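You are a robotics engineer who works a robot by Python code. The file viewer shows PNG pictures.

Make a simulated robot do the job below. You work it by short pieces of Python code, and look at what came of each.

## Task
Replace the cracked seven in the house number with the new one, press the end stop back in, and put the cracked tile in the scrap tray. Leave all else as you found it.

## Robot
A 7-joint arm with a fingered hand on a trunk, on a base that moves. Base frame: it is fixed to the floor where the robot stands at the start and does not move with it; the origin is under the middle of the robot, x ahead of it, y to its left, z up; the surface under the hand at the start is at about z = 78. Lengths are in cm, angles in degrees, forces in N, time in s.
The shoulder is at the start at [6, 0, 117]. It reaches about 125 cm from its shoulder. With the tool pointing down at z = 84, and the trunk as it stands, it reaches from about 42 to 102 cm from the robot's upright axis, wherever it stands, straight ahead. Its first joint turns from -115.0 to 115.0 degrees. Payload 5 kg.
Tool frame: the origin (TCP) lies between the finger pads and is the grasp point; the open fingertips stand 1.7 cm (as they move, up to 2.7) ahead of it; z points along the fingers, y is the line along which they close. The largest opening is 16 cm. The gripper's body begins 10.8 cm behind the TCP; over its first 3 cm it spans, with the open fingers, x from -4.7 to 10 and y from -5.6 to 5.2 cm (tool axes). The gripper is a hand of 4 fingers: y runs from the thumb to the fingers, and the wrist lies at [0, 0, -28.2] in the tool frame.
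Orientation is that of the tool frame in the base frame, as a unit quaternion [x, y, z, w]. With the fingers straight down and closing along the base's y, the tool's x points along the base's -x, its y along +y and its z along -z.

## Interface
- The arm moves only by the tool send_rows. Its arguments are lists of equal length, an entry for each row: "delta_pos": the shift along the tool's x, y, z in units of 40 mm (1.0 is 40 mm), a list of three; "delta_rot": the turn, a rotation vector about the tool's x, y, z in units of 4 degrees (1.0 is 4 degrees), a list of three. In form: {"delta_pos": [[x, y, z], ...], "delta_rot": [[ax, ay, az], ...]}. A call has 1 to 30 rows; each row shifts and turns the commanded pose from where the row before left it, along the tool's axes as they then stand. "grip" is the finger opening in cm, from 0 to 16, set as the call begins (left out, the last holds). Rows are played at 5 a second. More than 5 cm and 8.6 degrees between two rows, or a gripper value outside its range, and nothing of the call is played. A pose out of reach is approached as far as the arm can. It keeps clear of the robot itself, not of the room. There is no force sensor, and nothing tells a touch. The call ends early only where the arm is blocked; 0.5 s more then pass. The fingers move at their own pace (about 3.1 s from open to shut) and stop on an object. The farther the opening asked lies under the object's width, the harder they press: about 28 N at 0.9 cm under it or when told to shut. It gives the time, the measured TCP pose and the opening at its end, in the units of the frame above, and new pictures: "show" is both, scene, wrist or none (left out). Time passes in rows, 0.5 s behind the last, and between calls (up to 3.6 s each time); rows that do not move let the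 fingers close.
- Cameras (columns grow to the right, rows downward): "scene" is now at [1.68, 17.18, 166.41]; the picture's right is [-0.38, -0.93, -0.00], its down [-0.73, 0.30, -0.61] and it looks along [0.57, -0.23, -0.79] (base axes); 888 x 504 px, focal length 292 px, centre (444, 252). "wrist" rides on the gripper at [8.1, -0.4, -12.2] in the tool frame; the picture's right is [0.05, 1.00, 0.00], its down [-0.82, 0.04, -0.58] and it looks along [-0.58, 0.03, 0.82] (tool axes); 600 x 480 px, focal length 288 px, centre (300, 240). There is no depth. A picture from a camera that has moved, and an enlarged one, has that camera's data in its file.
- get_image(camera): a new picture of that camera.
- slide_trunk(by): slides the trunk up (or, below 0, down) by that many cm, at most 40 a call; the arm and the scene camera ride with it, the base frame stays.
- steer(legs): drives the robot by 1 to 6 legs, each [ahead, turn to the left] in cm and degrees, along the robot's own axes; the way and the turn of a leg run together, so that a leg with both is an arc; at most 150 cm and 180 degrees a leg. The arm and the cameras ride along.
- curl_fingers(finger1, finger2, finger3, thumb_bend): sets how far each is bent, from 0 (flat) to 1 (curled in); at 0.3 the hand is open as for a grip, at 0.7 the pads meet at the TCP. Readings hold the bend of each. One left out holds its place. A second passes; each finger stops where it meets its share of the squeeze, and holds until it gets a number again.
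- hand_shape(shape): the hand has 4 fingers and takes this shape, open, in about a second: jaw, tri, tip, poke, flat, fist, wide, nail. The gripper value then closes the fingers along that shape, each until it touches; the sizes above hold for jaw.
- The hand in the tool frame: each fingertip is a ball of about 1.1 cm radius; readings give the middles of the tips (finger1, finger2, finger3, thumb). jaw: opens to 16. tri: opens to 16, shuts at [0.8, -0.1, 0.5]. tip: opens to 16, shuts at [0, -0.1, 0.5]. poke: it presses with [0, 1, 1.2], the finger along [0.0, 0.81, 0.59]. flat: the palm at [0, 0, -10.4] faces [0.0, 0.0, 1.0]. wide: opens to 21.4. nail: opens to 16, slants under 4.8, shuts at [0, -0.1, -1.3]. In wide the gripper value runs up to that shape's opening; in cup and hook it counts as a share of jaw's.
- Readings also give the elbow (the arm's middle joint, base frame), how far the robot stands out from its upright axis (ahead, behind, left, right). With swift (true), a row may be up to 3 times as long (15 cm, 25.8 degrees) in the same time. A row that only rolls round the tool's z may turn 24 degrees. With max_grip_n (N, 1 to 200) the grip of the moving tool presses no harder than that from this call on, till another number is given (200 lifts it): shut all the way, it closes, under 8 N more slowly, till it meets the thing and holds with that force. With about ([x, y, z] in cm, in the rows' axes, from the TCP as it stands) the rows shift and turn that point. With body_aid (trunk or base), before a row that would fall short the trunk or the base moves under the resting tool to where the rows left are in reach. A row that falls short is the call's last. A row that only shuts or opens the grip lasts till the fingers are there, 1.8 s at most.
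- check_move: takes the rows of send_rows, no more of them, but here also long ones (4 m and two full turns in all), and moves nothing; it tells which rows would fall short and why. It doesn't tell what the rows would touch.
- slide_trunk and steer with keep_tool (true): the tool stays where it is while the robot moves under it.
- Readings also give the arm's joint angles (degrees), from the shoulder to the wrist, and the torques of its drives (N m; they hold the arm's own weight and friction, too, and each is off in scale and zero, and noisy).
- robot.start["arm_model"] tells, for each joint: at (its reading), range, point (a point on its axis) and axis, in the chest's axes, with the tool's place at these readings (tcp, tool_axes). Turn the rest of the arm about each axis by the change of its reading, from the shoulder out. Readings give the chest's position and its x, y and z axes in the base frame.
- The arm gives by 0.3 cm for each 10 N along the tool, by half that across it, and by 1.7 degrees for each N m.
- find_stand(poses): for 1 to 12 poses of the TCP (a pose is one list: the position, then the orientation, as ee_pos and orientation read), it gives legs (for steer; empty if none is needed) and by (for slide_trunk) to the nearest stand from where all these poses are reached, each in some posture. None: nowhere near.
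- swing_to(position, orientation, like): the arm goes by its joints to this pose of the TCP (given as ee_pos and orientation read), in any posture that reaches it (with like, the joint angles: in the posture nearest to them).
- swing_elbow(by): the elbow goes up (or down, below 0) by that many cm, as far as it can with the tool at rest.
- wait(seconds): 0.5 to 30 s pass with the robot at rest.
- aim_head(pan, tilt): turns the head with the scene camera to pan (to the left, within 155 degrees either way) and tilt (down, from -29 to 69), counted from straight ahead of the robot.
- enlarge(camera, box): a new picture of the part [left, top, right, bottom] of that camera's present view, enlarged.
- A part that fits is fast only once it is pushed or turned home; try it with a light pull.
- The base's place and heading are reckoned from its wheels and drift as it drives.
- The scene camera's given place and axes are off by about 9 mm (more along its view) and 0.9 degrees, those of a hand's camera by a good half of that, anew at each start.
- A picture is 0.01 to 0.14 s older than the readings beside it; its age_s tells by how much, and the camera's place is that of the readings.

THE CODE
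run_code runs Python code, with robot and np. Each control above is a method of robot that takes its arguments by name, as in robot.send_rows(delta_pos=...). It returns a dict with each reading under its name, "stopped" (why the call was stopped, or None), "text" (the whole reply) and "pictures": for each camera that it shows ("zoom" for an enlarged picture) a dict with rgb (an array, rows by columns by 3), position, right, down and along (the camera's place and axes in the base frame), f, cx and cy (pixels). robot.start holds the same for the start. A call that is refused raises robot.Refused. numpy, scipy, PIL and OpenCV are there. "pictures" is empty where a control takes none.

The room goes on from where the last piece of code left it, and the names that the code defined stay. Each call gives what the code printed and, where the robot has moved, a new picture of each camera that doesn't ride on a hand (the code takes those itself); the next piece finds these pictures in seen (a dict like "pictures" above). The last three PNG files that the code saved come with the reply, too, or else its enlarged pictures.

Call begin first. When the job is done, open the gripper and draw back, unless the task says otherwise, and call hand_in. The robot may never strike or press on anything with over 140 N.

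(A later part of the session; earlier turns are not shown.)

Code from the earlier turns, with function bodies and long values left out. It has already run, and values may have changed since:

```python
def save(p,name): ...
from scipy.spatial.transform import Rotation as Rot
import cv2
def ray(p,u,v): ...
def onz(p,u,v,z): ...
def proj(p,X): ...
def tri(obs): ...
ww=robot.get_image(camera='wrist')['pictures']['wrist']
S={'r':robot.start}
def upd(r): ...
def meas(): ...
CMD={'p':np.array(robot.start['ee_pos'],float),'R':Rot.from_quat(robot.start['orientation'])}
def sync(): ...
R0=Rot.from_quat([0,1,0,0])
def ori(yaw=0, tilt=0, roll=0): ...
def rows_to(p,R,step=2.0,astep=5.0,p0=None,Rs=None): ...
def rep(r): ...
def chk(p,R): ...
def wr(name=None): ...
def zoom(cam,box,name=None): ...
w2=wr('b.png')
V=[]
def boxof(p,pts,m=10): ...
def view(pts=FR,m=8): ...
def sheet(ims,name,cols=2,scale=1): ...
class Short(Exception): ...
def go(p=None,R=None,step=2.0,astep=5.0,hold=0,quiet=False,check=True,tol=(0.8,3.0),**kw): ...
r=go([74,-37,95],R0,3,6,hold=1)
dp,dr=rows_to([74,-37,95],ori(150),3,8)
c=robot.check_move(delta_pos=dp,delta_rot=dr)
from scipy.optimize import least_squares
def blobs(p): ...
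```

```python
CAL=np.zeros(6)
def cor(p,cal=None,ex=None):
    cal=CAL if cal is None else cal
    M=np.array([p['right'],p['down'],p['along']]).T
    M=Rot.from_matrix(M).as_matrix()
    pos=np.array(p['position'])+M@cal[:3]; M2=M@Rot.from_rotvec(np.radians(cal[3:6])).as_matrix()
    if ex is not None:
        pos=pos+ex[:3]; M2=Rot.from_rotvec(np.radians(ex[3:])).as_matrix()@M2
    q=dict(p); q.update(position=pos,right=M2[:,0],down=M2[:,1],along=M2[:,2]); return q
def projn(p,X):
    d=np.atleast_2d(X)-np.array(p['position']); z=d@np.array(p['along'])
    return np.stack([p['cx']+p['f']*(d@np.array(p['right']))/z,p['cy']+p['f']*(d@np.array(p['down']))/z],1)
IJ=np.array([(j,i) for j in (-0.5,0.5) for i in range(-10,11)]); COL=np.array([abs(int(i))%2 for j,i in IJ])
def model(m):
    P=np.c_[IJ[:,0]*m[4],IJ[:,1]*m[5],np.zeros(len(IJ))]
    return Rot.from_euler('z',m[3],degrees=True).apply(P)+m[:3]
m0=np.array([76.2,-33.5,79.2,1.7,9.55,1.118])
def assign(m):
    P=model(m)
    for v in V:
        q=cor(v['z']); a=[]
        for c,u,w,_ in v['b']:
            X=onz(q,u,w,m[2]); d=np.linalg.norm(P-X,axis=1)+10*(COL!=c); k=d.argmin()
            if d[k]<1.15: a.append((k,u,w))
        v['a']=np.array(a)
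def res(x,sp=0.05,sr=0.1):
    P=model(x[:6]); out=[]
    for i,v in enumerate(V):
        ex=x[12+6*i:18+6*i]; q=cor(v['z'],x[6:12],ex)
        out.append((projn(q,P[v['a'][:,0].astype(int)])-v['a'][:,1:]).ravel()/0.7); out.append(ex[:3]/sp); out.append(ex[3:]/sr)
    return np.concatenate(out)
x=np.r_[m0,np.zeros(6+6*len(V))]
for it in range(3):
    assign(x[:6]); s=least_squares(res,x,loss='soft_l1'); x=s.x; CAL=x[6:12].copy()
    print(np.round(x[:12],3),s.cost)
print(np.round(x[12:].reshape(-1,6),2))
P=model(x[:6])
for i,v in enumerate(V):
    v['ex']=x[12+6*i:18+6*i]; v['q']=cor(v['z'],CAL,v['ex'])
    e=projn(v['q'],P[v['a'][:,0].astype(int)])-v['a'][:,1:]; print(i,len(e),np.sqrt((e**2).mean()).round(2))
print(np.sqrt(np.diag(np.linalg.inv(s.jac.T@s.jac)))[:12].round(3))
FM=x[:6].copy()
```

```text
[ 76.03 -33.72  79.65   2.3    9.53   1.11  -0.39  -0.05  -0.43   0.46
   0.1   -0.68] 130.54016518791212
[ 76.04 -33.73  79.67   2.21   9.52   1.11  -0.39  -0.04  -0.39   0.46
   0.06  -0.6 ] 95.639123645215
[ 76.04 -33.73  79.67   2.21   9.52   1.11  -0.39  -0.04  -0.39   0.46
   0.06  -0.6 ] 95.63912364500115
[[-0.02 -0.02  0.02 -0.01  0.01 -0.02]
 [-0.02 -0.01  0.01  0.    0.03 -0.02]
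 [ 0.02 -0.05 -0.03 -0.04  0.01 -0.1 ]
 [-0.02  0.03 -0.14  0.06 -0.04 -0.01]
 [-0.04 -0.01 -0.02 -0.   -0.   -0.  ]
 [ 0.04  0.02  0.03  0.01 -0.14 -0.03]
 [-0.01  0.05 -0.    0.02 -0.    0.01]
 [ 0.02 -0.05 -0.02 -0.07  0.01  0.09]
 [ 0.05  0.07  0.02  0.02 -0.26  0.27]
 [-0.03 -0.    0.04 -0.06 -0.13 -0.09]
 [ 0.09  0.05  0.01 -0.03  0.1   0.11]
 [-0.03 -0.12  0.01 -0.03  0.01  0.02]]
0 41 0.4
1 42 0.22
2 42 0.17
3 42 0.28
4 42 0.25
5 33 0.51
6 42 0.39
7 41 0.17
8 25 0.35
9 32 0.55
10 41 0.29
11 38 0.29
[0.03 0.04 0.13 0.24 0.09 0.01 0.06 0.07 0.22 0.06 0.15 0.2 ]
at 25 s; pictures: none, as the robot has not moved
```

```python
FO=FM[:3].copy(); FY=FM[3]
def F2B(a,b,z): 
    return np.r_[(Rot.from_euler('z',FY,degrees=True).apply([a,b,0])[:2]+FO[:2]),z]
def B2F(X):
    X=np.array(X,float); return np.r_[Rot.from_euler('z',-FY,degrees=True).apply(np.r_[X[:2]-FO[:2],0])[:2],X[2]]
def ortho(q,z,ar=(-6,6),br=(-13,13),s=40):
    # image: up = +a (away from the robot), left = +b
    a=ar[1]-(np.arange(int((ar[1]-ar[0])*s))+.5)/s; b=br[1]-(np.arange(int((br[1]-br[0])*s))+.5)/s
    B,A=np.meshgrid(b,a); c,sn=np.cos(np.radians(FY)),np.sin(np.radians(FY))
    X=np.stack([FO[0]+c*A-sn*B,FO[1]+sn*A+c*B,np.full_like(A,z)],-1).reshape(-1,3)
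    uv=(projn(q,X)-.5).astype(np.float32).reshape(A.shape+(2,))
    return cv2.remap(q['rgb'],uv[...,0],uv[...,1],cv2.INTER_CUBIC)
def grid(im,ar,br,s,st=1.0):
    im=im.copy(); ov=im.copy()
    for a in np.arange(np.ceil(ar[0]/st)*st,ar[1],st):
        y=int(round((ar[1]-a)*s-.5)); cv2.line(ov,(0,y),(im.shape[1],y),(0,255,0),1); cv2.putText(im,'%g'%a,(2,y-2),0,0.45,(255,255,255),1)
    for b in np.arange(np.ceil(br[0]/st)*st,br[1],st):
        xx=int(round((br[1]-b)*s-.5)); cv2.line(ov,(xx,0),(xx,im.shape[0]),(0,255,0),1); cv2.putText(im,'%g'%b,(xx+2,12),0,0.45,(255,255,255),1)
    return cv2.addWeighted(im,0.7,ov,0.3,0)
def sweep(qs,ar,br,zs):
    sc=[]
    for z in zs:
        I=[]
        for q in qs:
            g=cv2.cvtColor(ortho(q,z,ar,br,30),cv2.COLOR_RGB2GRAY).astype(float); g=cv2.GaussianBlur(g,(0,0),1)-cv2.GaussianBlur(g,(0,0),8); g-=g.mean(); I.append(g/np.linalg.norm(g))
        sc.append((np.mean(I,0)**2).sum())
    return zs[int(np.argmax(sc))],max(sc)
Q=[v['q'] for v in V]
print('tile',sweep(Q,(-2,2),(-2,2),np.arange(79.5,82,0.03)))
print('tile',sweep(Q,(-2,2),(-5.5,-2.5),np.arange(79.5,82,0.03)))
print('table',sweep([Q[i] for i in (0,1,2,3,6,7,8)],(-9,-6.5),(-8,4),np.arange(77,80,0.05)))
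sheet([V[i]['z'] for i in (1,4,10,9)],'a.png',2,1.5)
```

```text
tile (np.float64(80.85000000000005), np.float64(0.8625614216826479))
tile (np.float64(80.91000000000005), np.float64(0.8809921581429768))
table (np.float64(77.74999999999996), np.float64(0.796895067107174))
at 25 s; pictures: a.png
```

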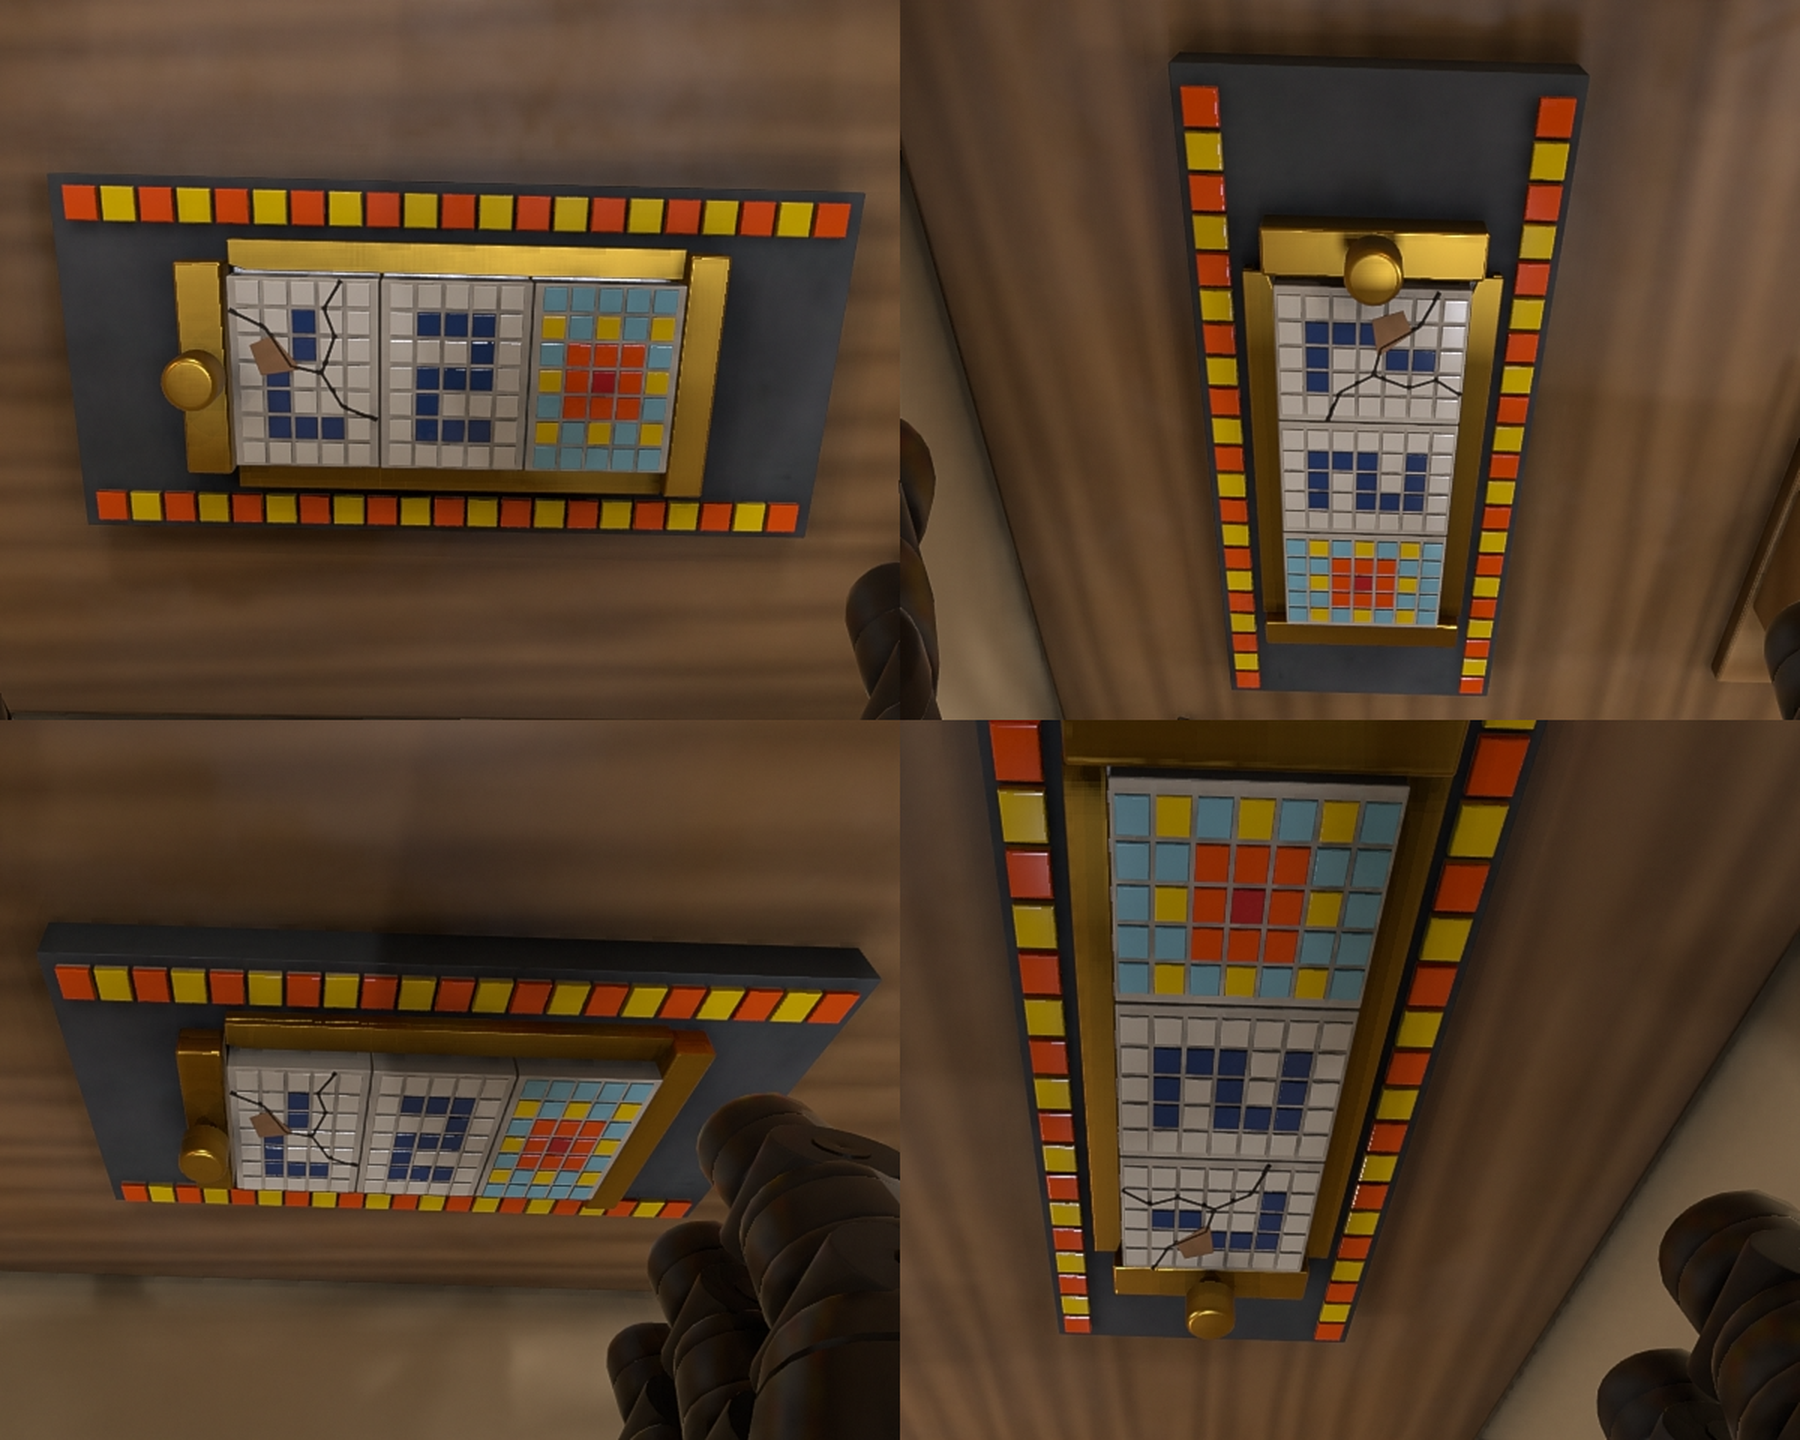

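```python
def T(**obs):
    off={'a':(1,0,0),'b':(4,900,0),'c':(10,0,720),'d':(9,900,720)}
    o=[(Q[off[k][0]],(u-off[k][1])/1.5,(v-off[k][2])/1.5) for k,(u,v) in obs.items()]
    X,e=tri(o); return B2F(X),e
print('knob top',T(a=(188,384),b=(1374,279),c=(202,1163),d=(1209,1321)))
print('stop near-out top',T(a=(174,264),b=(1489,234),c=(178,1051),d=(1115,1296)))
print('stop far-out top',T(a=(187,471),b=(1260,229),d=(1304,1299)))
print('stop near-in top',T(a=(220,264),b=(1485,281),c=(218,1052)))
print('rail near end top',T(a=(228,240),b=(1503,277),c=(225,1031)))
print('rail far end top',T(a=(240,485),b=(1242,271),d=(1328,1258)))
print('plate near right top',T(a=(49,175),b=(1588,74),c=(38,954),d=(1060,1333)))
print('plate near right bot',T(b=(1578,65),c=(48,923)))
print('plate far right top',T(a=(88,524),b=(1170,63),c=(116,1199),d=(1345,1341)))
print('plate near left top',T(a=(864,194),b=(1487,694),c=(880,977)))
print('tile7 near right top',T(a=(228,277),b=(1472,288),c=(228,1067)))
print('tile7 far right top',T(a=(237,464),b=(1274,285),d=(1302,1272)))
print('fixed end',T(a=(729,258),b=(1456,644),c=(715,1052)))
ar=(-6,6);br=(-13,-1)
sheet([grid(ortho(Q[i],z,ar,br,60),ar,br,60) for i,z in ((1,80.85),(4,80.85),(1,80.15),(4,80.15))],'a.png',2)
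```

```text
knob top (array([-0.02, -7.6 , 82.23]), [[1.2, -0.9], [0.2, -1.3], [0.4, 0.3], [0.7, 0.9]])
stop near-out top (array([-3.19, -8.26, 80.6 ]), [[-0.3, -0.9], [-0.2, 0.9], [-1.1, 0.5], [0.4, -0.8]])
stop far-out top (array([ 3.21, -8.27, 80.57]), [[1.3, 0.3], [-0.4, -0.9], [-0.8, 0.5]])
stop near-in top (array([-3.21, -6.95, 80.59]), [[-0.8, -0.7], [-0.5, -0.2], [0.8, 0.2]])
rail near end top (array([-3.78, -6.8 , 80.17]), [[-1.5, 1.1], [-0.8, 2.5], [-0.8, -2.1]])
rail far end top (array([ 3.84, -6.8 , 80.  ]), [[0.1, 0.3], [0.2, -0.1], [-0.1, -0.0]])
plate near right top (array([ -5.49, -12.09,  79.32]), [[-0.2, 0.1], [-0.3, 1.1], [-0.4, -1.5], [0.7, 0.5]])
plate near right bot (array([ -5.5 , -12.1 ,  77.87]), [[0.1, -0.1], [0.1, 0.1]])
plate far right top (array([  5.53, -12.09,  79.33]), [[0.7, -0.4], [-0.9, -0.3], [0.1, -0.4], [-0.1, 0.8]])
plate near left top (array([-5.53, 12.1 , 79.24]), [[-0.5, -0.4], [-0.4, 0.3], [0.3, -0.2]])
tile7 near right top (array([-2.83, -6.71, 80.72]), [[-0.9, -0.0], [-0.9, 1.3], [-0.4, -1.0]])
tile7 far right top (array([ 2.88, -6.7 , 80.75]), [[0.1, 0.2], [-0.8, 0.0], [-0.9, -0.1]])
fixed end (array([-3.7 ,  7.93, 80.44]), [[-0.1, -0.9], [-0.7, 0.5], [-0.5, -0.3]])
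at 25 s; pictures: a.png
```

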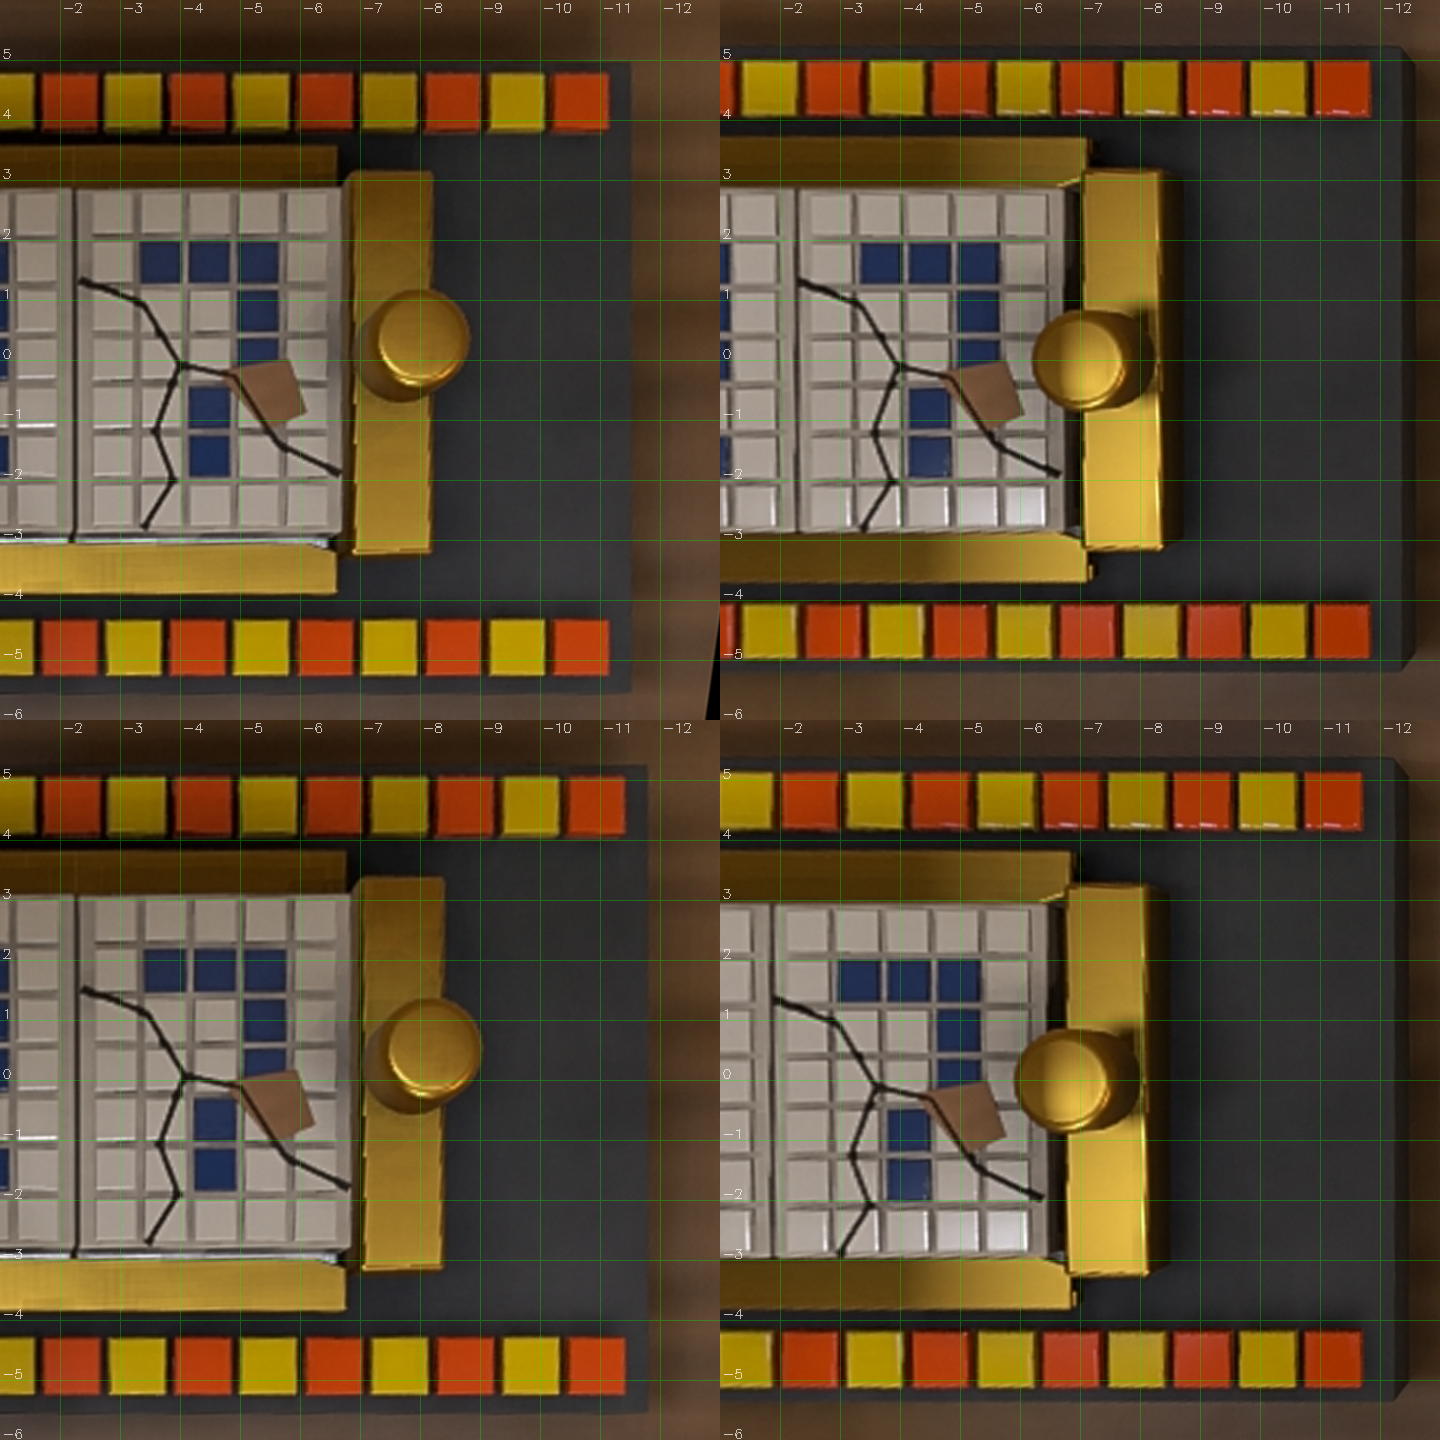

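```python
go([74,-40,93],ori(FY),3,8,hold=1)
ims=[]
def sbox(X,h=25,w=44):
    s=robot.get_image(camera='scene')['pictures']['scene']; u,v=proj(s,X); return [u-w,v-h,u+w,v+h]
for sh in ('tip','nail'):
    r=upd(robot.hand_shape(shape=sh)); print(sh,r['fingertips'],r['bend'])
    for g in (7,4,1.6):
        r=go(grip=g,hold=8,quiet=True); print(g,r['opening'],r['fingertips'],r['bend'])
        if g!=4: ims.append(wr())
    zoom('scene',sbox(CMD['p']+[0,0,5],35,60),sh+'.png')
sheet(ims,'a.png',2)
```

```text
t 26.3 pos [ 74.07 -39.71  93.03] err [0.07 0.29 0.03] rerr [ 0.12 -0.46  0.42] open 16.01 stop None
tip [[3.02, 12.17, -1.32], [0.03, 9.06, 0.59], [-3.02, 12.1, -1.17], [-0.01, -9.33, 0.41]] [0.03, 0.3, 0.03, 0.26]
7 7.02 [[3.05, 12.08, -1.09], [-0.04, 4.42, 0.67], [-3.04, 12.15, -1.11], [-0.01, -4.81, 0.37]] [0.04, 0.53, 0.04, 0.52]
4 3.98 [[2.96, 12.48, -1.51], [0.0, 2.97, 0.73], [-2.96, 12.55, -1.5], [-0.02, -3.28, 0.39]] [0.01, 0.6, 0.01, 0.6]
1.6 1.44 [[2.96, 12.48, -1.51], [-0.05, 1.81, 0.61], [-2.97, 12.22, -1.16], [0.03, -2.13, 0.51]] [0.01, 0.66, 0.03, 0.67]
nail [[2.96, 12.48, -1.51], [0.01, 8.88, 0.71], [-2.97, 12.22, -1.16], [-0.01, -8.75, 0.65]] [0.01, 0.31, 0.03, 0.32]
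7 7.04 [[3.02, 12.17, -1.2], [-0.04, 4.52, 0.51], [-2.96, 12.31, -1.26], [-0.07, -4.79, 0.29]] [0.03, 0.53, 0.02, 0.51]
4 3.96 [[3.01, 12.38, -1.42], [-0.04, 3.13, -1.09], [-3.07, 12.21, -1.19], [-0.07, -3.37, -1.41]] [0.02, 0.64, 0.03, 0.5]
1.6 1.58 [[2.99, 11.61, -0.7], [-0.01, 1.8, -1.16], [-3.02, 12.56, -1.52], [-0.01, -2.2, -1.36]] [0.08, 0.71, 0.01, 0.57]
at 48 s; pictures: scene, tip.png, nail.png, a.png
```

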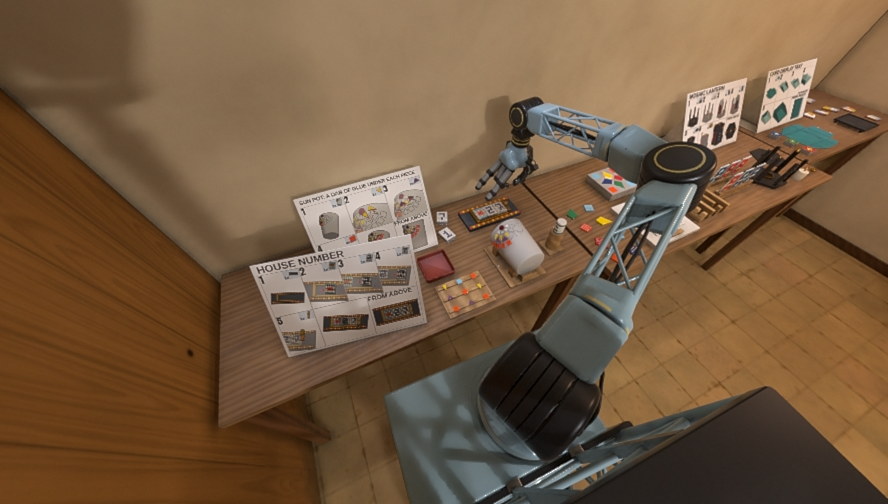

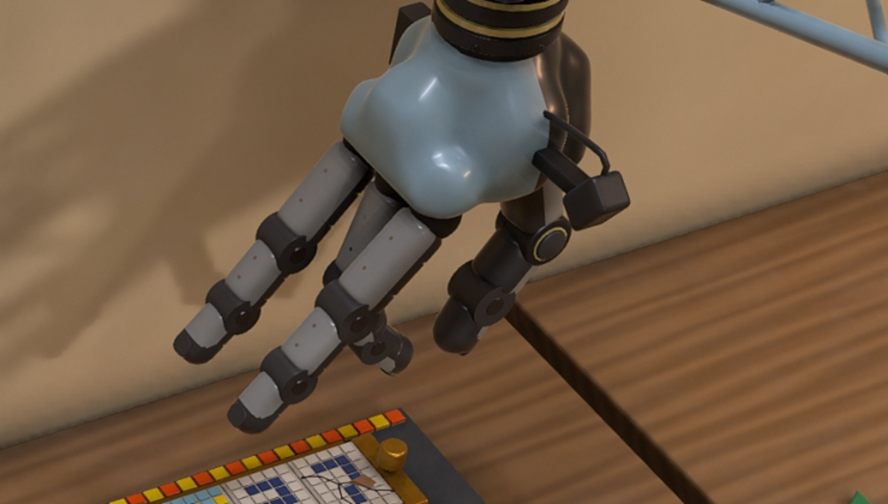

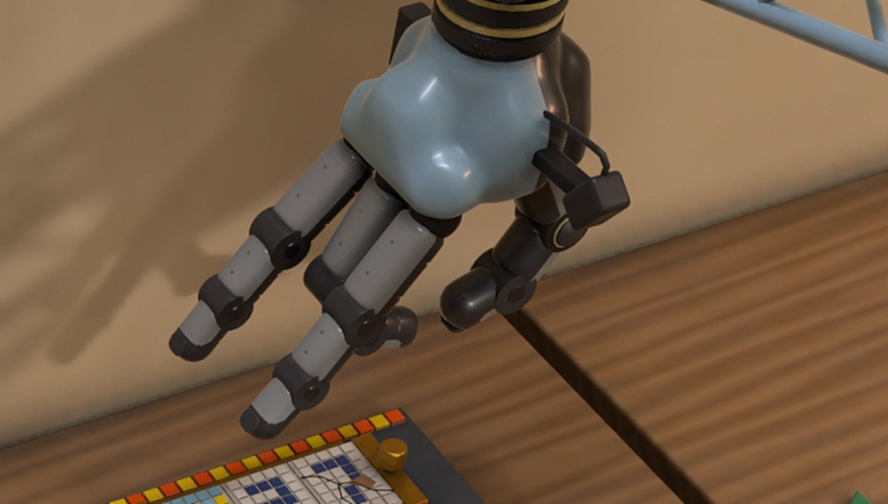

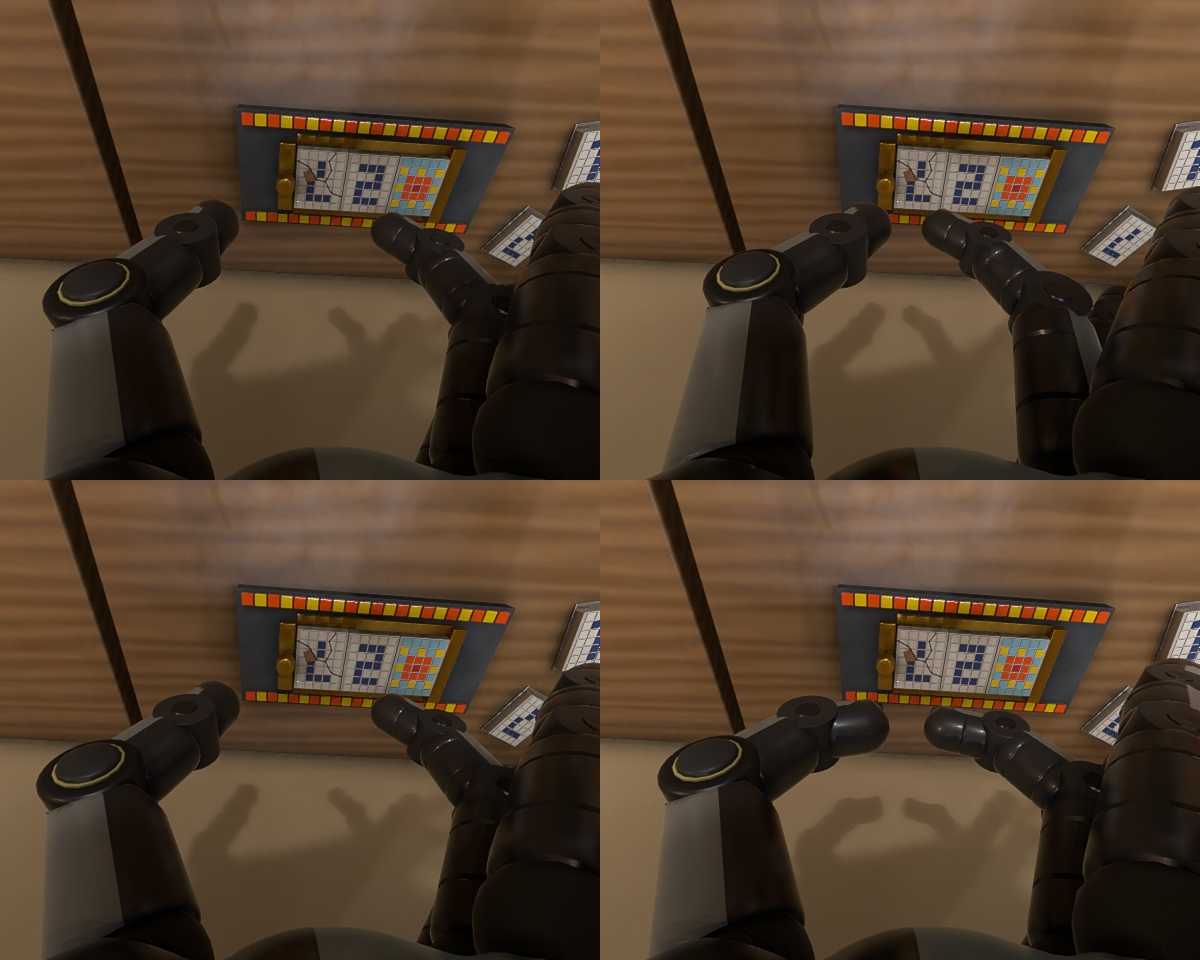

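```python
r=upd(robot.hand_shape(shape='jaw')); go(grip=9,hold=5)
U=[]
TP=[[68,-20,79],[68,-8,79],[87,-20,79],[87,-8,79]]
def view2(pts,m=5):
    w=wr(); z=zoom('wrist',boxof(w,pts,m)); U.append(dict(w=cor(w),z=cor(z))); return U[-1]
go([70,-26,100],ori(30),3,8,hold=1); view2(TP)
go([68,-20,102],ori(60),3,8,hold=1); view2(TP)
sc=robot.get_image(camera='scene')['pictures']['scene']
sheet([U[0]['w'],U[0]['z'],U[1]['w'],U[1]['z']],'a.png',2,1.5)
sz=zoom('scene',[370,150,530,300],'b.png')
```

```text
t 51.8 pos [ 74.08 -39.67  93.03] err [0.08 0.33 0.03] rerr [ 0.12 -0.46  0.42] open 9.03 stop None
t 53.7 pos [ 70.03 -25.65 100.02] err [0.03 0.35 0.02] rerr [-0.14  0.08  0.38] open 9.03 stop None
t 55.1 pos [ 67.97 -19.73 102.18] err [-0.03  0.27  0.18] rerr [ 0.21 -0.14  0.26] open 9.03 stop None
at 55 s; pictures: scene, a.png, b.png
```

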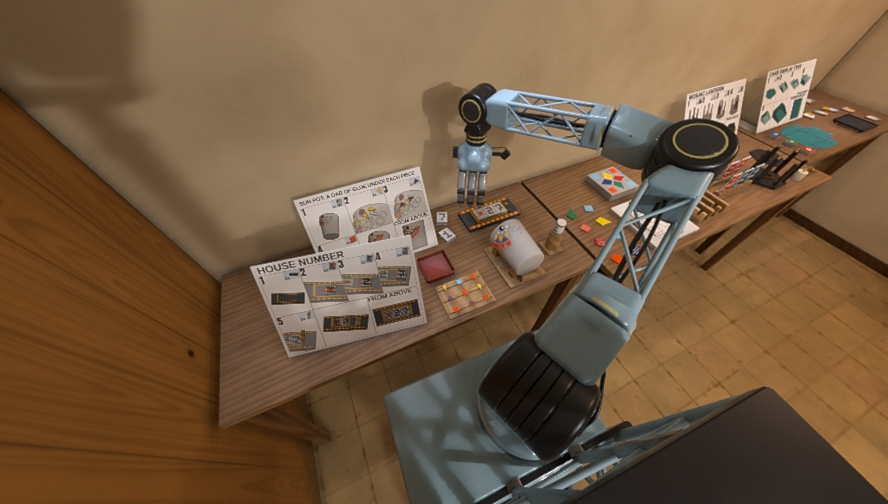

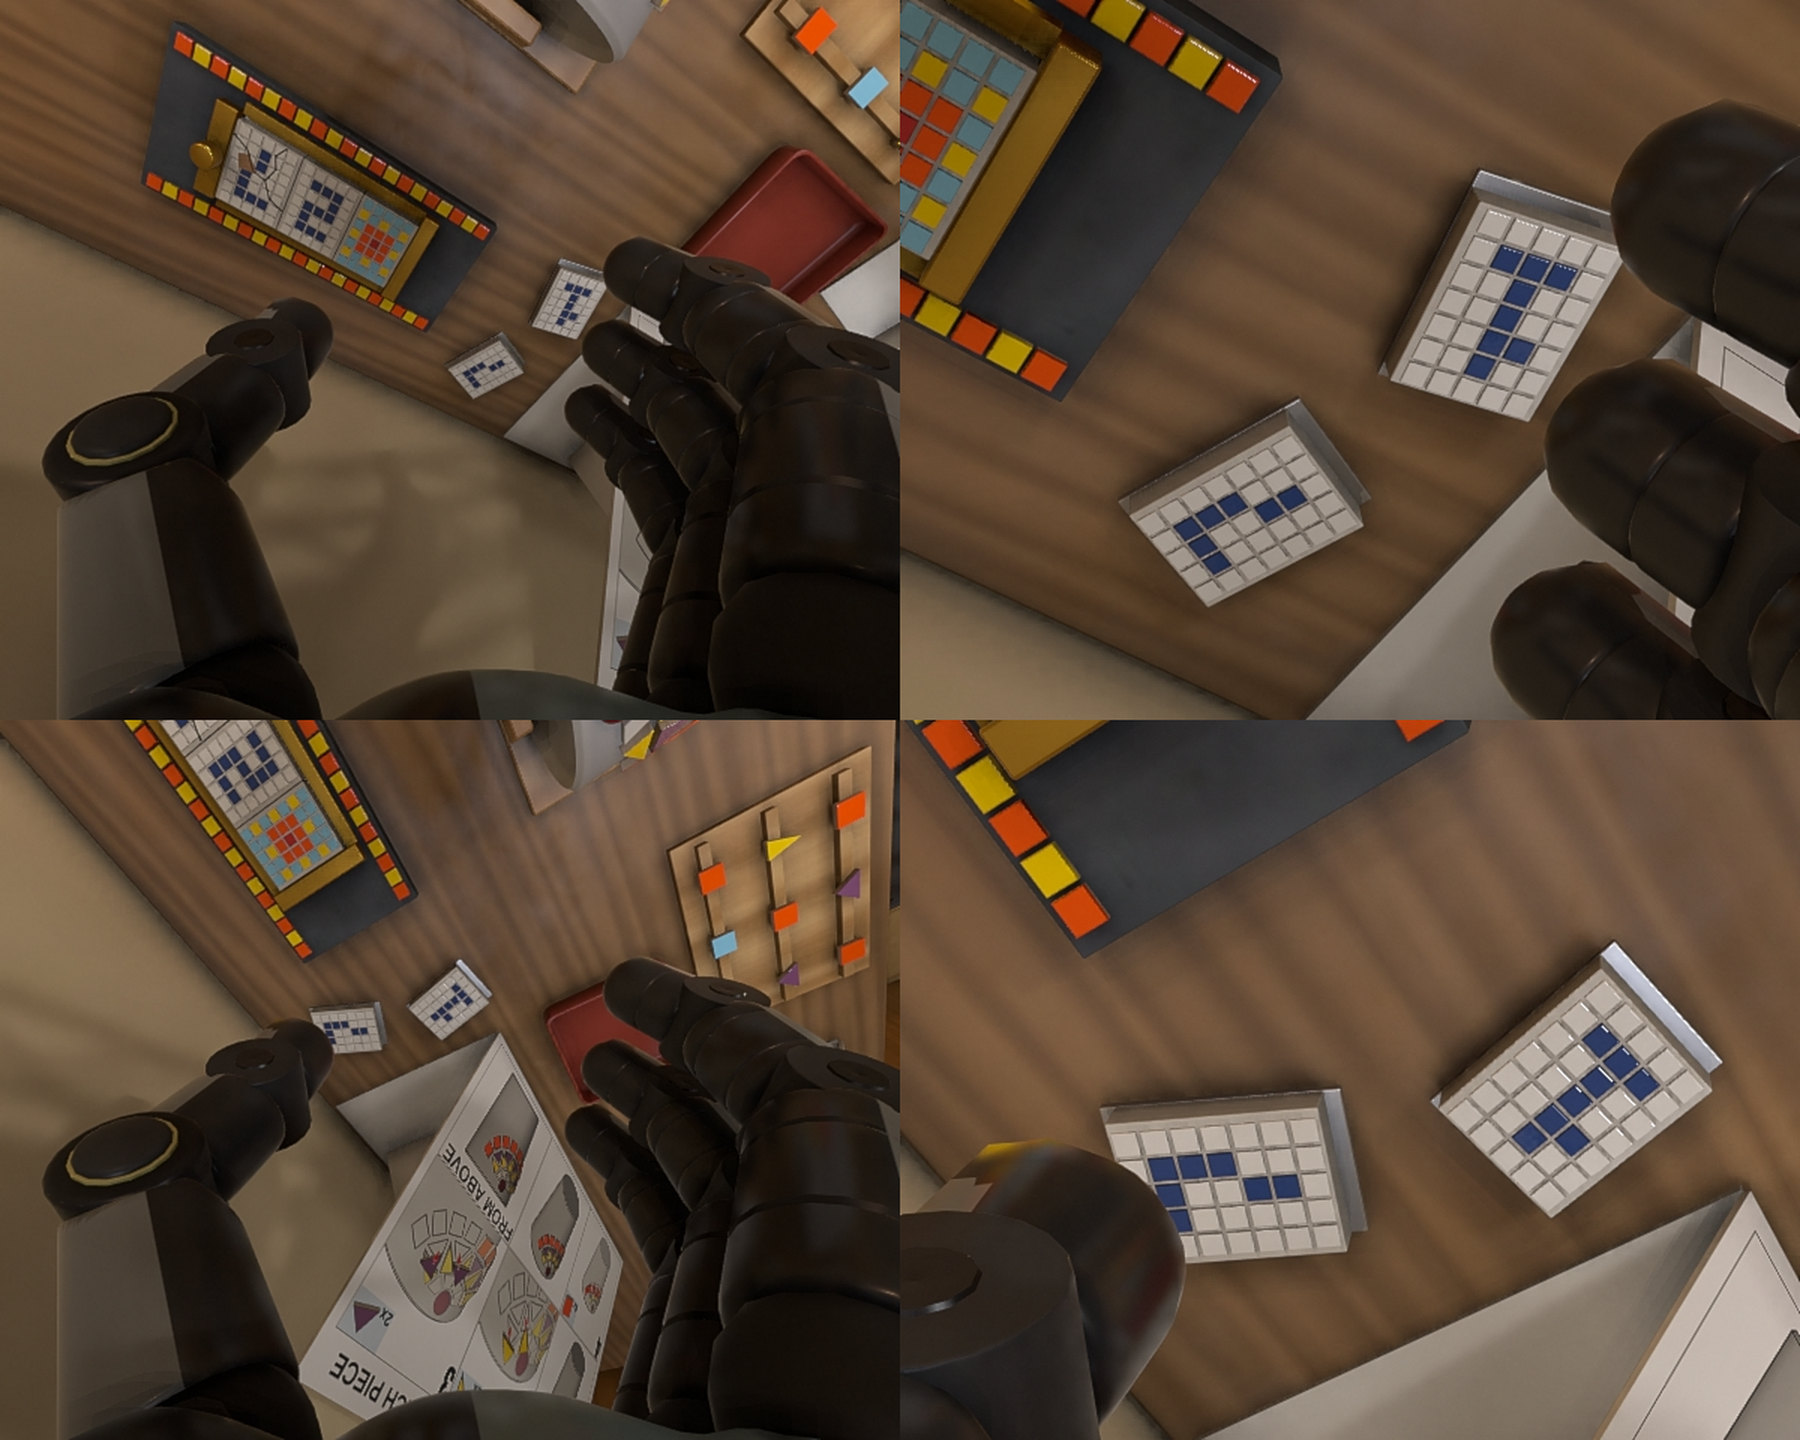

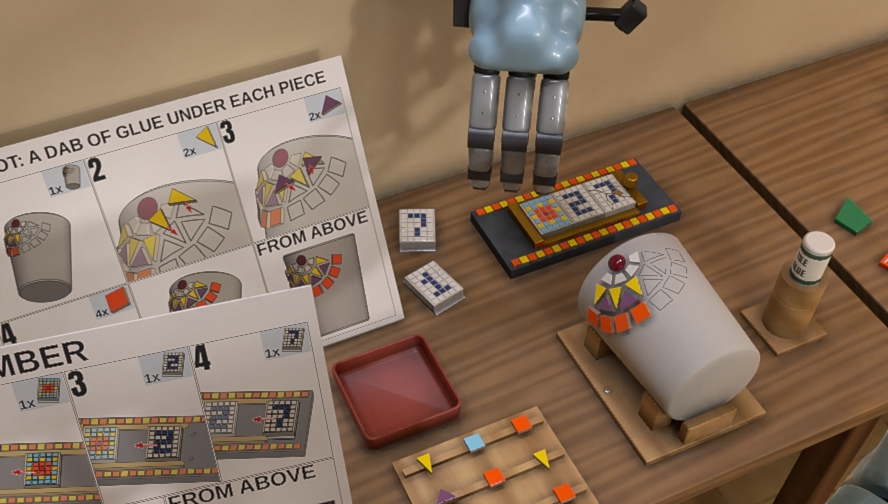

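```python
ZT=77.87
a,b,c,d=U[0]['w'],U[0]['z'],U[1]['w'],U[1]['z']
def px(u,v,k): return ((u-900*(k%2))/1.5,(v-720*(k//2))/1.5)
print('7 corners',[onz(b,*px(u,v,1),79.33) for u,v in [(1131,517),(1287,419),(1362,525),(1209,605)]])
print('7 ',tri([(b,*px(1362,525,1)),(d,*px(1347,1251,3))]))
print('1 corners',[onz(d,*px(u,v,3),79.33) for u,v in [(1441,1115),(1603,967),(1711,1090),(1551,1217)]])
print('card foot',onz(c,*px(499,1035,2),ZT),onz(c,*px(338,1105,2),ZT),onz(a,*px(505,438,0),ZT))
print('wall',onz(a,*px(0,203,0),ZT),onz(a,*px(505,438,0),ZT),onz(c,*px(20,750,2),ZT),onz(b,*px(900,550,1),ZT),onz(b,*px(1270,718,1),ZT))
print('card top',tri([(c,*px(298,1382,2)),(sz,342,57)]))
print('card bot',tri([(c,*px(499,1035,2)),(sz,404,318)]))
print('card2 bot', [onz(sz,355,504,ZT), onz(sc,427,323,ZT),onz(sc,290,357,ZT)])
print('tray',[onz(sz,u,v,ZT+2) for u,v in [(332,368),(420,334),(463,411),(370,451)]])
print('tray',tri([(a,*px(800,146,0)),(sz,461,408)]),tri([(c,*px(546,1008,2)),(sz,418,336)]))
print('board',onz(c,*px(668,850,2),ZT+.5),onz(c,*px(870,747,2),ZT+.5))
print('potbase',onz(c,*px(534,812,2),ZT+.5),onz(sz,557,335,ZT+.5),onz(sz,645,459,ZT+.5),onz(sz,767,410,ZT+.5))
print('red gem',tri([(sz,618,262),(cor(ww),405,226)]))
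print('glue top',tri([(sz,818,243),(cor(ww),148,147)]))
print('gap',onz(cor(w2),30,60,ZT),onz(cor(w2),95,210,ZT),onz(cor(w2),44,60,ZT))
```

```text
7 corners [array([ 83.31, -17.5 ,  79.33]), array([ 77.86, -15.7 ,  79.33]), array([ 79.6 , -11.48,  79.33]), array([ 84.81, -13.5 ,  79.33])]
7  (array([ 79.44, -11.87,  79.94]), [[-2.7, 1.6], [3.5, -0.4]])
1 corners [array([ 75.44, -14.13,  79.33]), array([ 69.87, -15.88,  79.33]), array([ 68.77, -11.68,  79.33]), array([ 74.22, -10.12,  79.33])]
card foot [69.38 -7.46 77.87] [88.37 -7.1  77.87] [88.5  -6.5  77.87]
wall [ 90.48 -55.12  77.87] [88.5  -6.5  77.87] [ 90.24 -42.13  77.87] [ 89.5  -22.4   77.87] [88.78 -7.92 77.87]
card top (array([ 83.7 ,  -7.15, 104.68]), [[1.6, -2.0], [-0.2, -1.8]])
card bot (array([69.24, -7.77, 78.27]), [[0.4, -0.7], [-0.8, -0.6]])
card2 bot [array([48.71,  5.53, 77.87]), array([40.46,  7.3 , 77.87]), array([45.75, 49.  , 77.87])]
tray [array([64.3 ,  2.49, 79.87]), array([65.06, -8.18, 79.87]), array([53.73, -8.5 , 79.87]), array([52.82,  2.3 , 79.87])]
tray (array([53.94, -8.43, 80.11]), [[-0.1, 0.9], [0.7, 0.4]]) (array([64.81, -8.4 , 79.18]), [[-1.8, 4.3], [4.6, 2.9]])
board [ 52.04 -16.73  78.37] [ 38.98 -17.08  78.37]
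potbase [ 60.15 -23.39  78.37] [ 60.13 -23.03  78.37] [ 42.03 -24.04  78.37] [ 42.41 -39.28  78.37]
red gem (array([ 57.24, -27.05,  91.66]), [[0.7, 1.6], [0.1, 2.0]])
glue top (array([ 51.5 , -47.6 ,  92.06]), [[2.8, 0.6], [3.5, 2.8]])
gap [ 68.21 -59.49  77.87] [ 81.19 -59.03  77.87] [ 68.15 -58.42  77.87]
at 55 s; pictures: none, as the robot has not moved
```

```python
def fix(p=None,R=None,n=2,tol=0.06):
    p=CMD['p'].copy() if p is None else np.array(p,float); R=CMD['R'] if R is None else R
    for i in range(n):
        pm,Rm=meas()
        if np.linalg.norm(pm-p)<tol and np.degrees((Rm*R.inv()).magnitude())<0.25: break
        sync(); go(p,R,hold=2,quiet=True)
    CMD['p']=p;CMD['R']=R; rep(S['r'])
def tips():
    p,R=meas(); return R.apply(np.array(S['r']['fingertips']))+p
def overlay(q,extra=()):
    im=q['rgb'].copy(); t=tips()
    for X,rad in [(t[1],1.1),(t[3],1.3)]:
        d=X-q['position']; L=np.linalg.norm(d); d/=L; e1=np.cross(d,[0,0,1.]);e1/=np.linalg.norm(e1);e2=np.cross(d,e1)
        th=np.linspace(0,2*np.pi,60); rr=rad*np.sqrt(1-(rad/L)**2); C=X-d*rad**2/L
        uv=projn(q,C+rr*(np.outer(np.cos(th),e1)+np.outer(np.sin(th),e2)))
        cv2.polylines(im,[np.round((uv-.5)*8).astype(np.int32)],True,(0,255,0),1,cv2.LINE_AA,3)
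    for P in extra:
        uv=projn(q,np.array(P)); cv2.polylines(im,[np.round((uv-.5)*8).astype(np.int32)],True,(0,255,255),1,cv2.LINE_AA,3)
    return im
def curl(**k):
    r=upd(robot.curl_fingers(**k)); print(r['opening'],r['bend'],r['fingertips']); return r
go([70,-28,100],ori(20),3,8)
go([72,-45,97],ori(FY,20),3,8,hold=1); fix()
r=upd(robot.hand_shape(shape='tip')); go(grip=2.6,hold=8); print(S['r']['fingertips'])
q=cor(zoom('wrist',[225,170,375,290])); i1=overlay(q)
curl(finger1=1,finger3=1); curl(finger1=1,finger3=1)
i2=wr()['rgb']
curl(finger2=0.42,thumb_bend=0.66);curl(finger2=0.42,thumb_bend=0.66)
i3=overlay(cor(wr()))
sheet([i1,i2,i3],'a.png',2,1.3)
zoom('scene',sbox(CMD['p']+[0,0,5],35,60),'b.png')
```

```text
t 56.6 pos [ 69.89 -27.7  100.01] err [-0.11  0.3   0.01] rerr [ 0.    0.   -0.08] open 9.03 stop None
t 58.4 pos [ 72.04 -44.76  96.86] err [ 0.04  0.24 -0.14] rerr [ 0.44 -0.29  0.27] open 9.03 stop None
t 59.8 pos [ 72.09 -44.97  96.89] err [ 0.09  0.03 -0.11] rerr [ 0.11  0.04 -0.25] open 9.03 stop None
t 65.3 pos [ 72.1  -44.96  96.88] err [ 0.1   0.04 -0.12] rerr [ 0.11  0.04 -0.25] open 2.66 stop None
[[2.99, 12.52, -1.57], [0.0, 2.32, 0.57], [-3.0, 12.54, -1.52], [0.0, -2.51, 0.32]]
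9.2 [0.36, 0.64, 0.35, 0.63] [[3.03, 7.67, 1.18], [0.0, 2.32, 0.57], [-3.05, 7.84, 1.22], [0.0, -2.51, 0.32]]
4.3 [0.62, 0.64, 0.61, 0.63] [[3.08, 2.41, 1.22], [0.0, 2.32, 0.57], [-2.98, 2.46, 1.2], [-0.01, -2.61, 0.39]]
1.88 [0.82, 0.43, 0.82, 0.66] [[3.01, -1.81, -1.02], [0.02, 6.46, 0.66], [-2.98, -1.82, -1.02], [-0.04, -2.11, 0.42]]
3.11 [0.91, 0.42, 0.91, 0.66] [[3.04, -2.56, -2.95], [-0.03, 6.61, 0.61], [-2.96, -2.64, -3.12], [-0.04, -2.11, 0.42]]
at 70 s; pictures: scene, a.png, b.png
```

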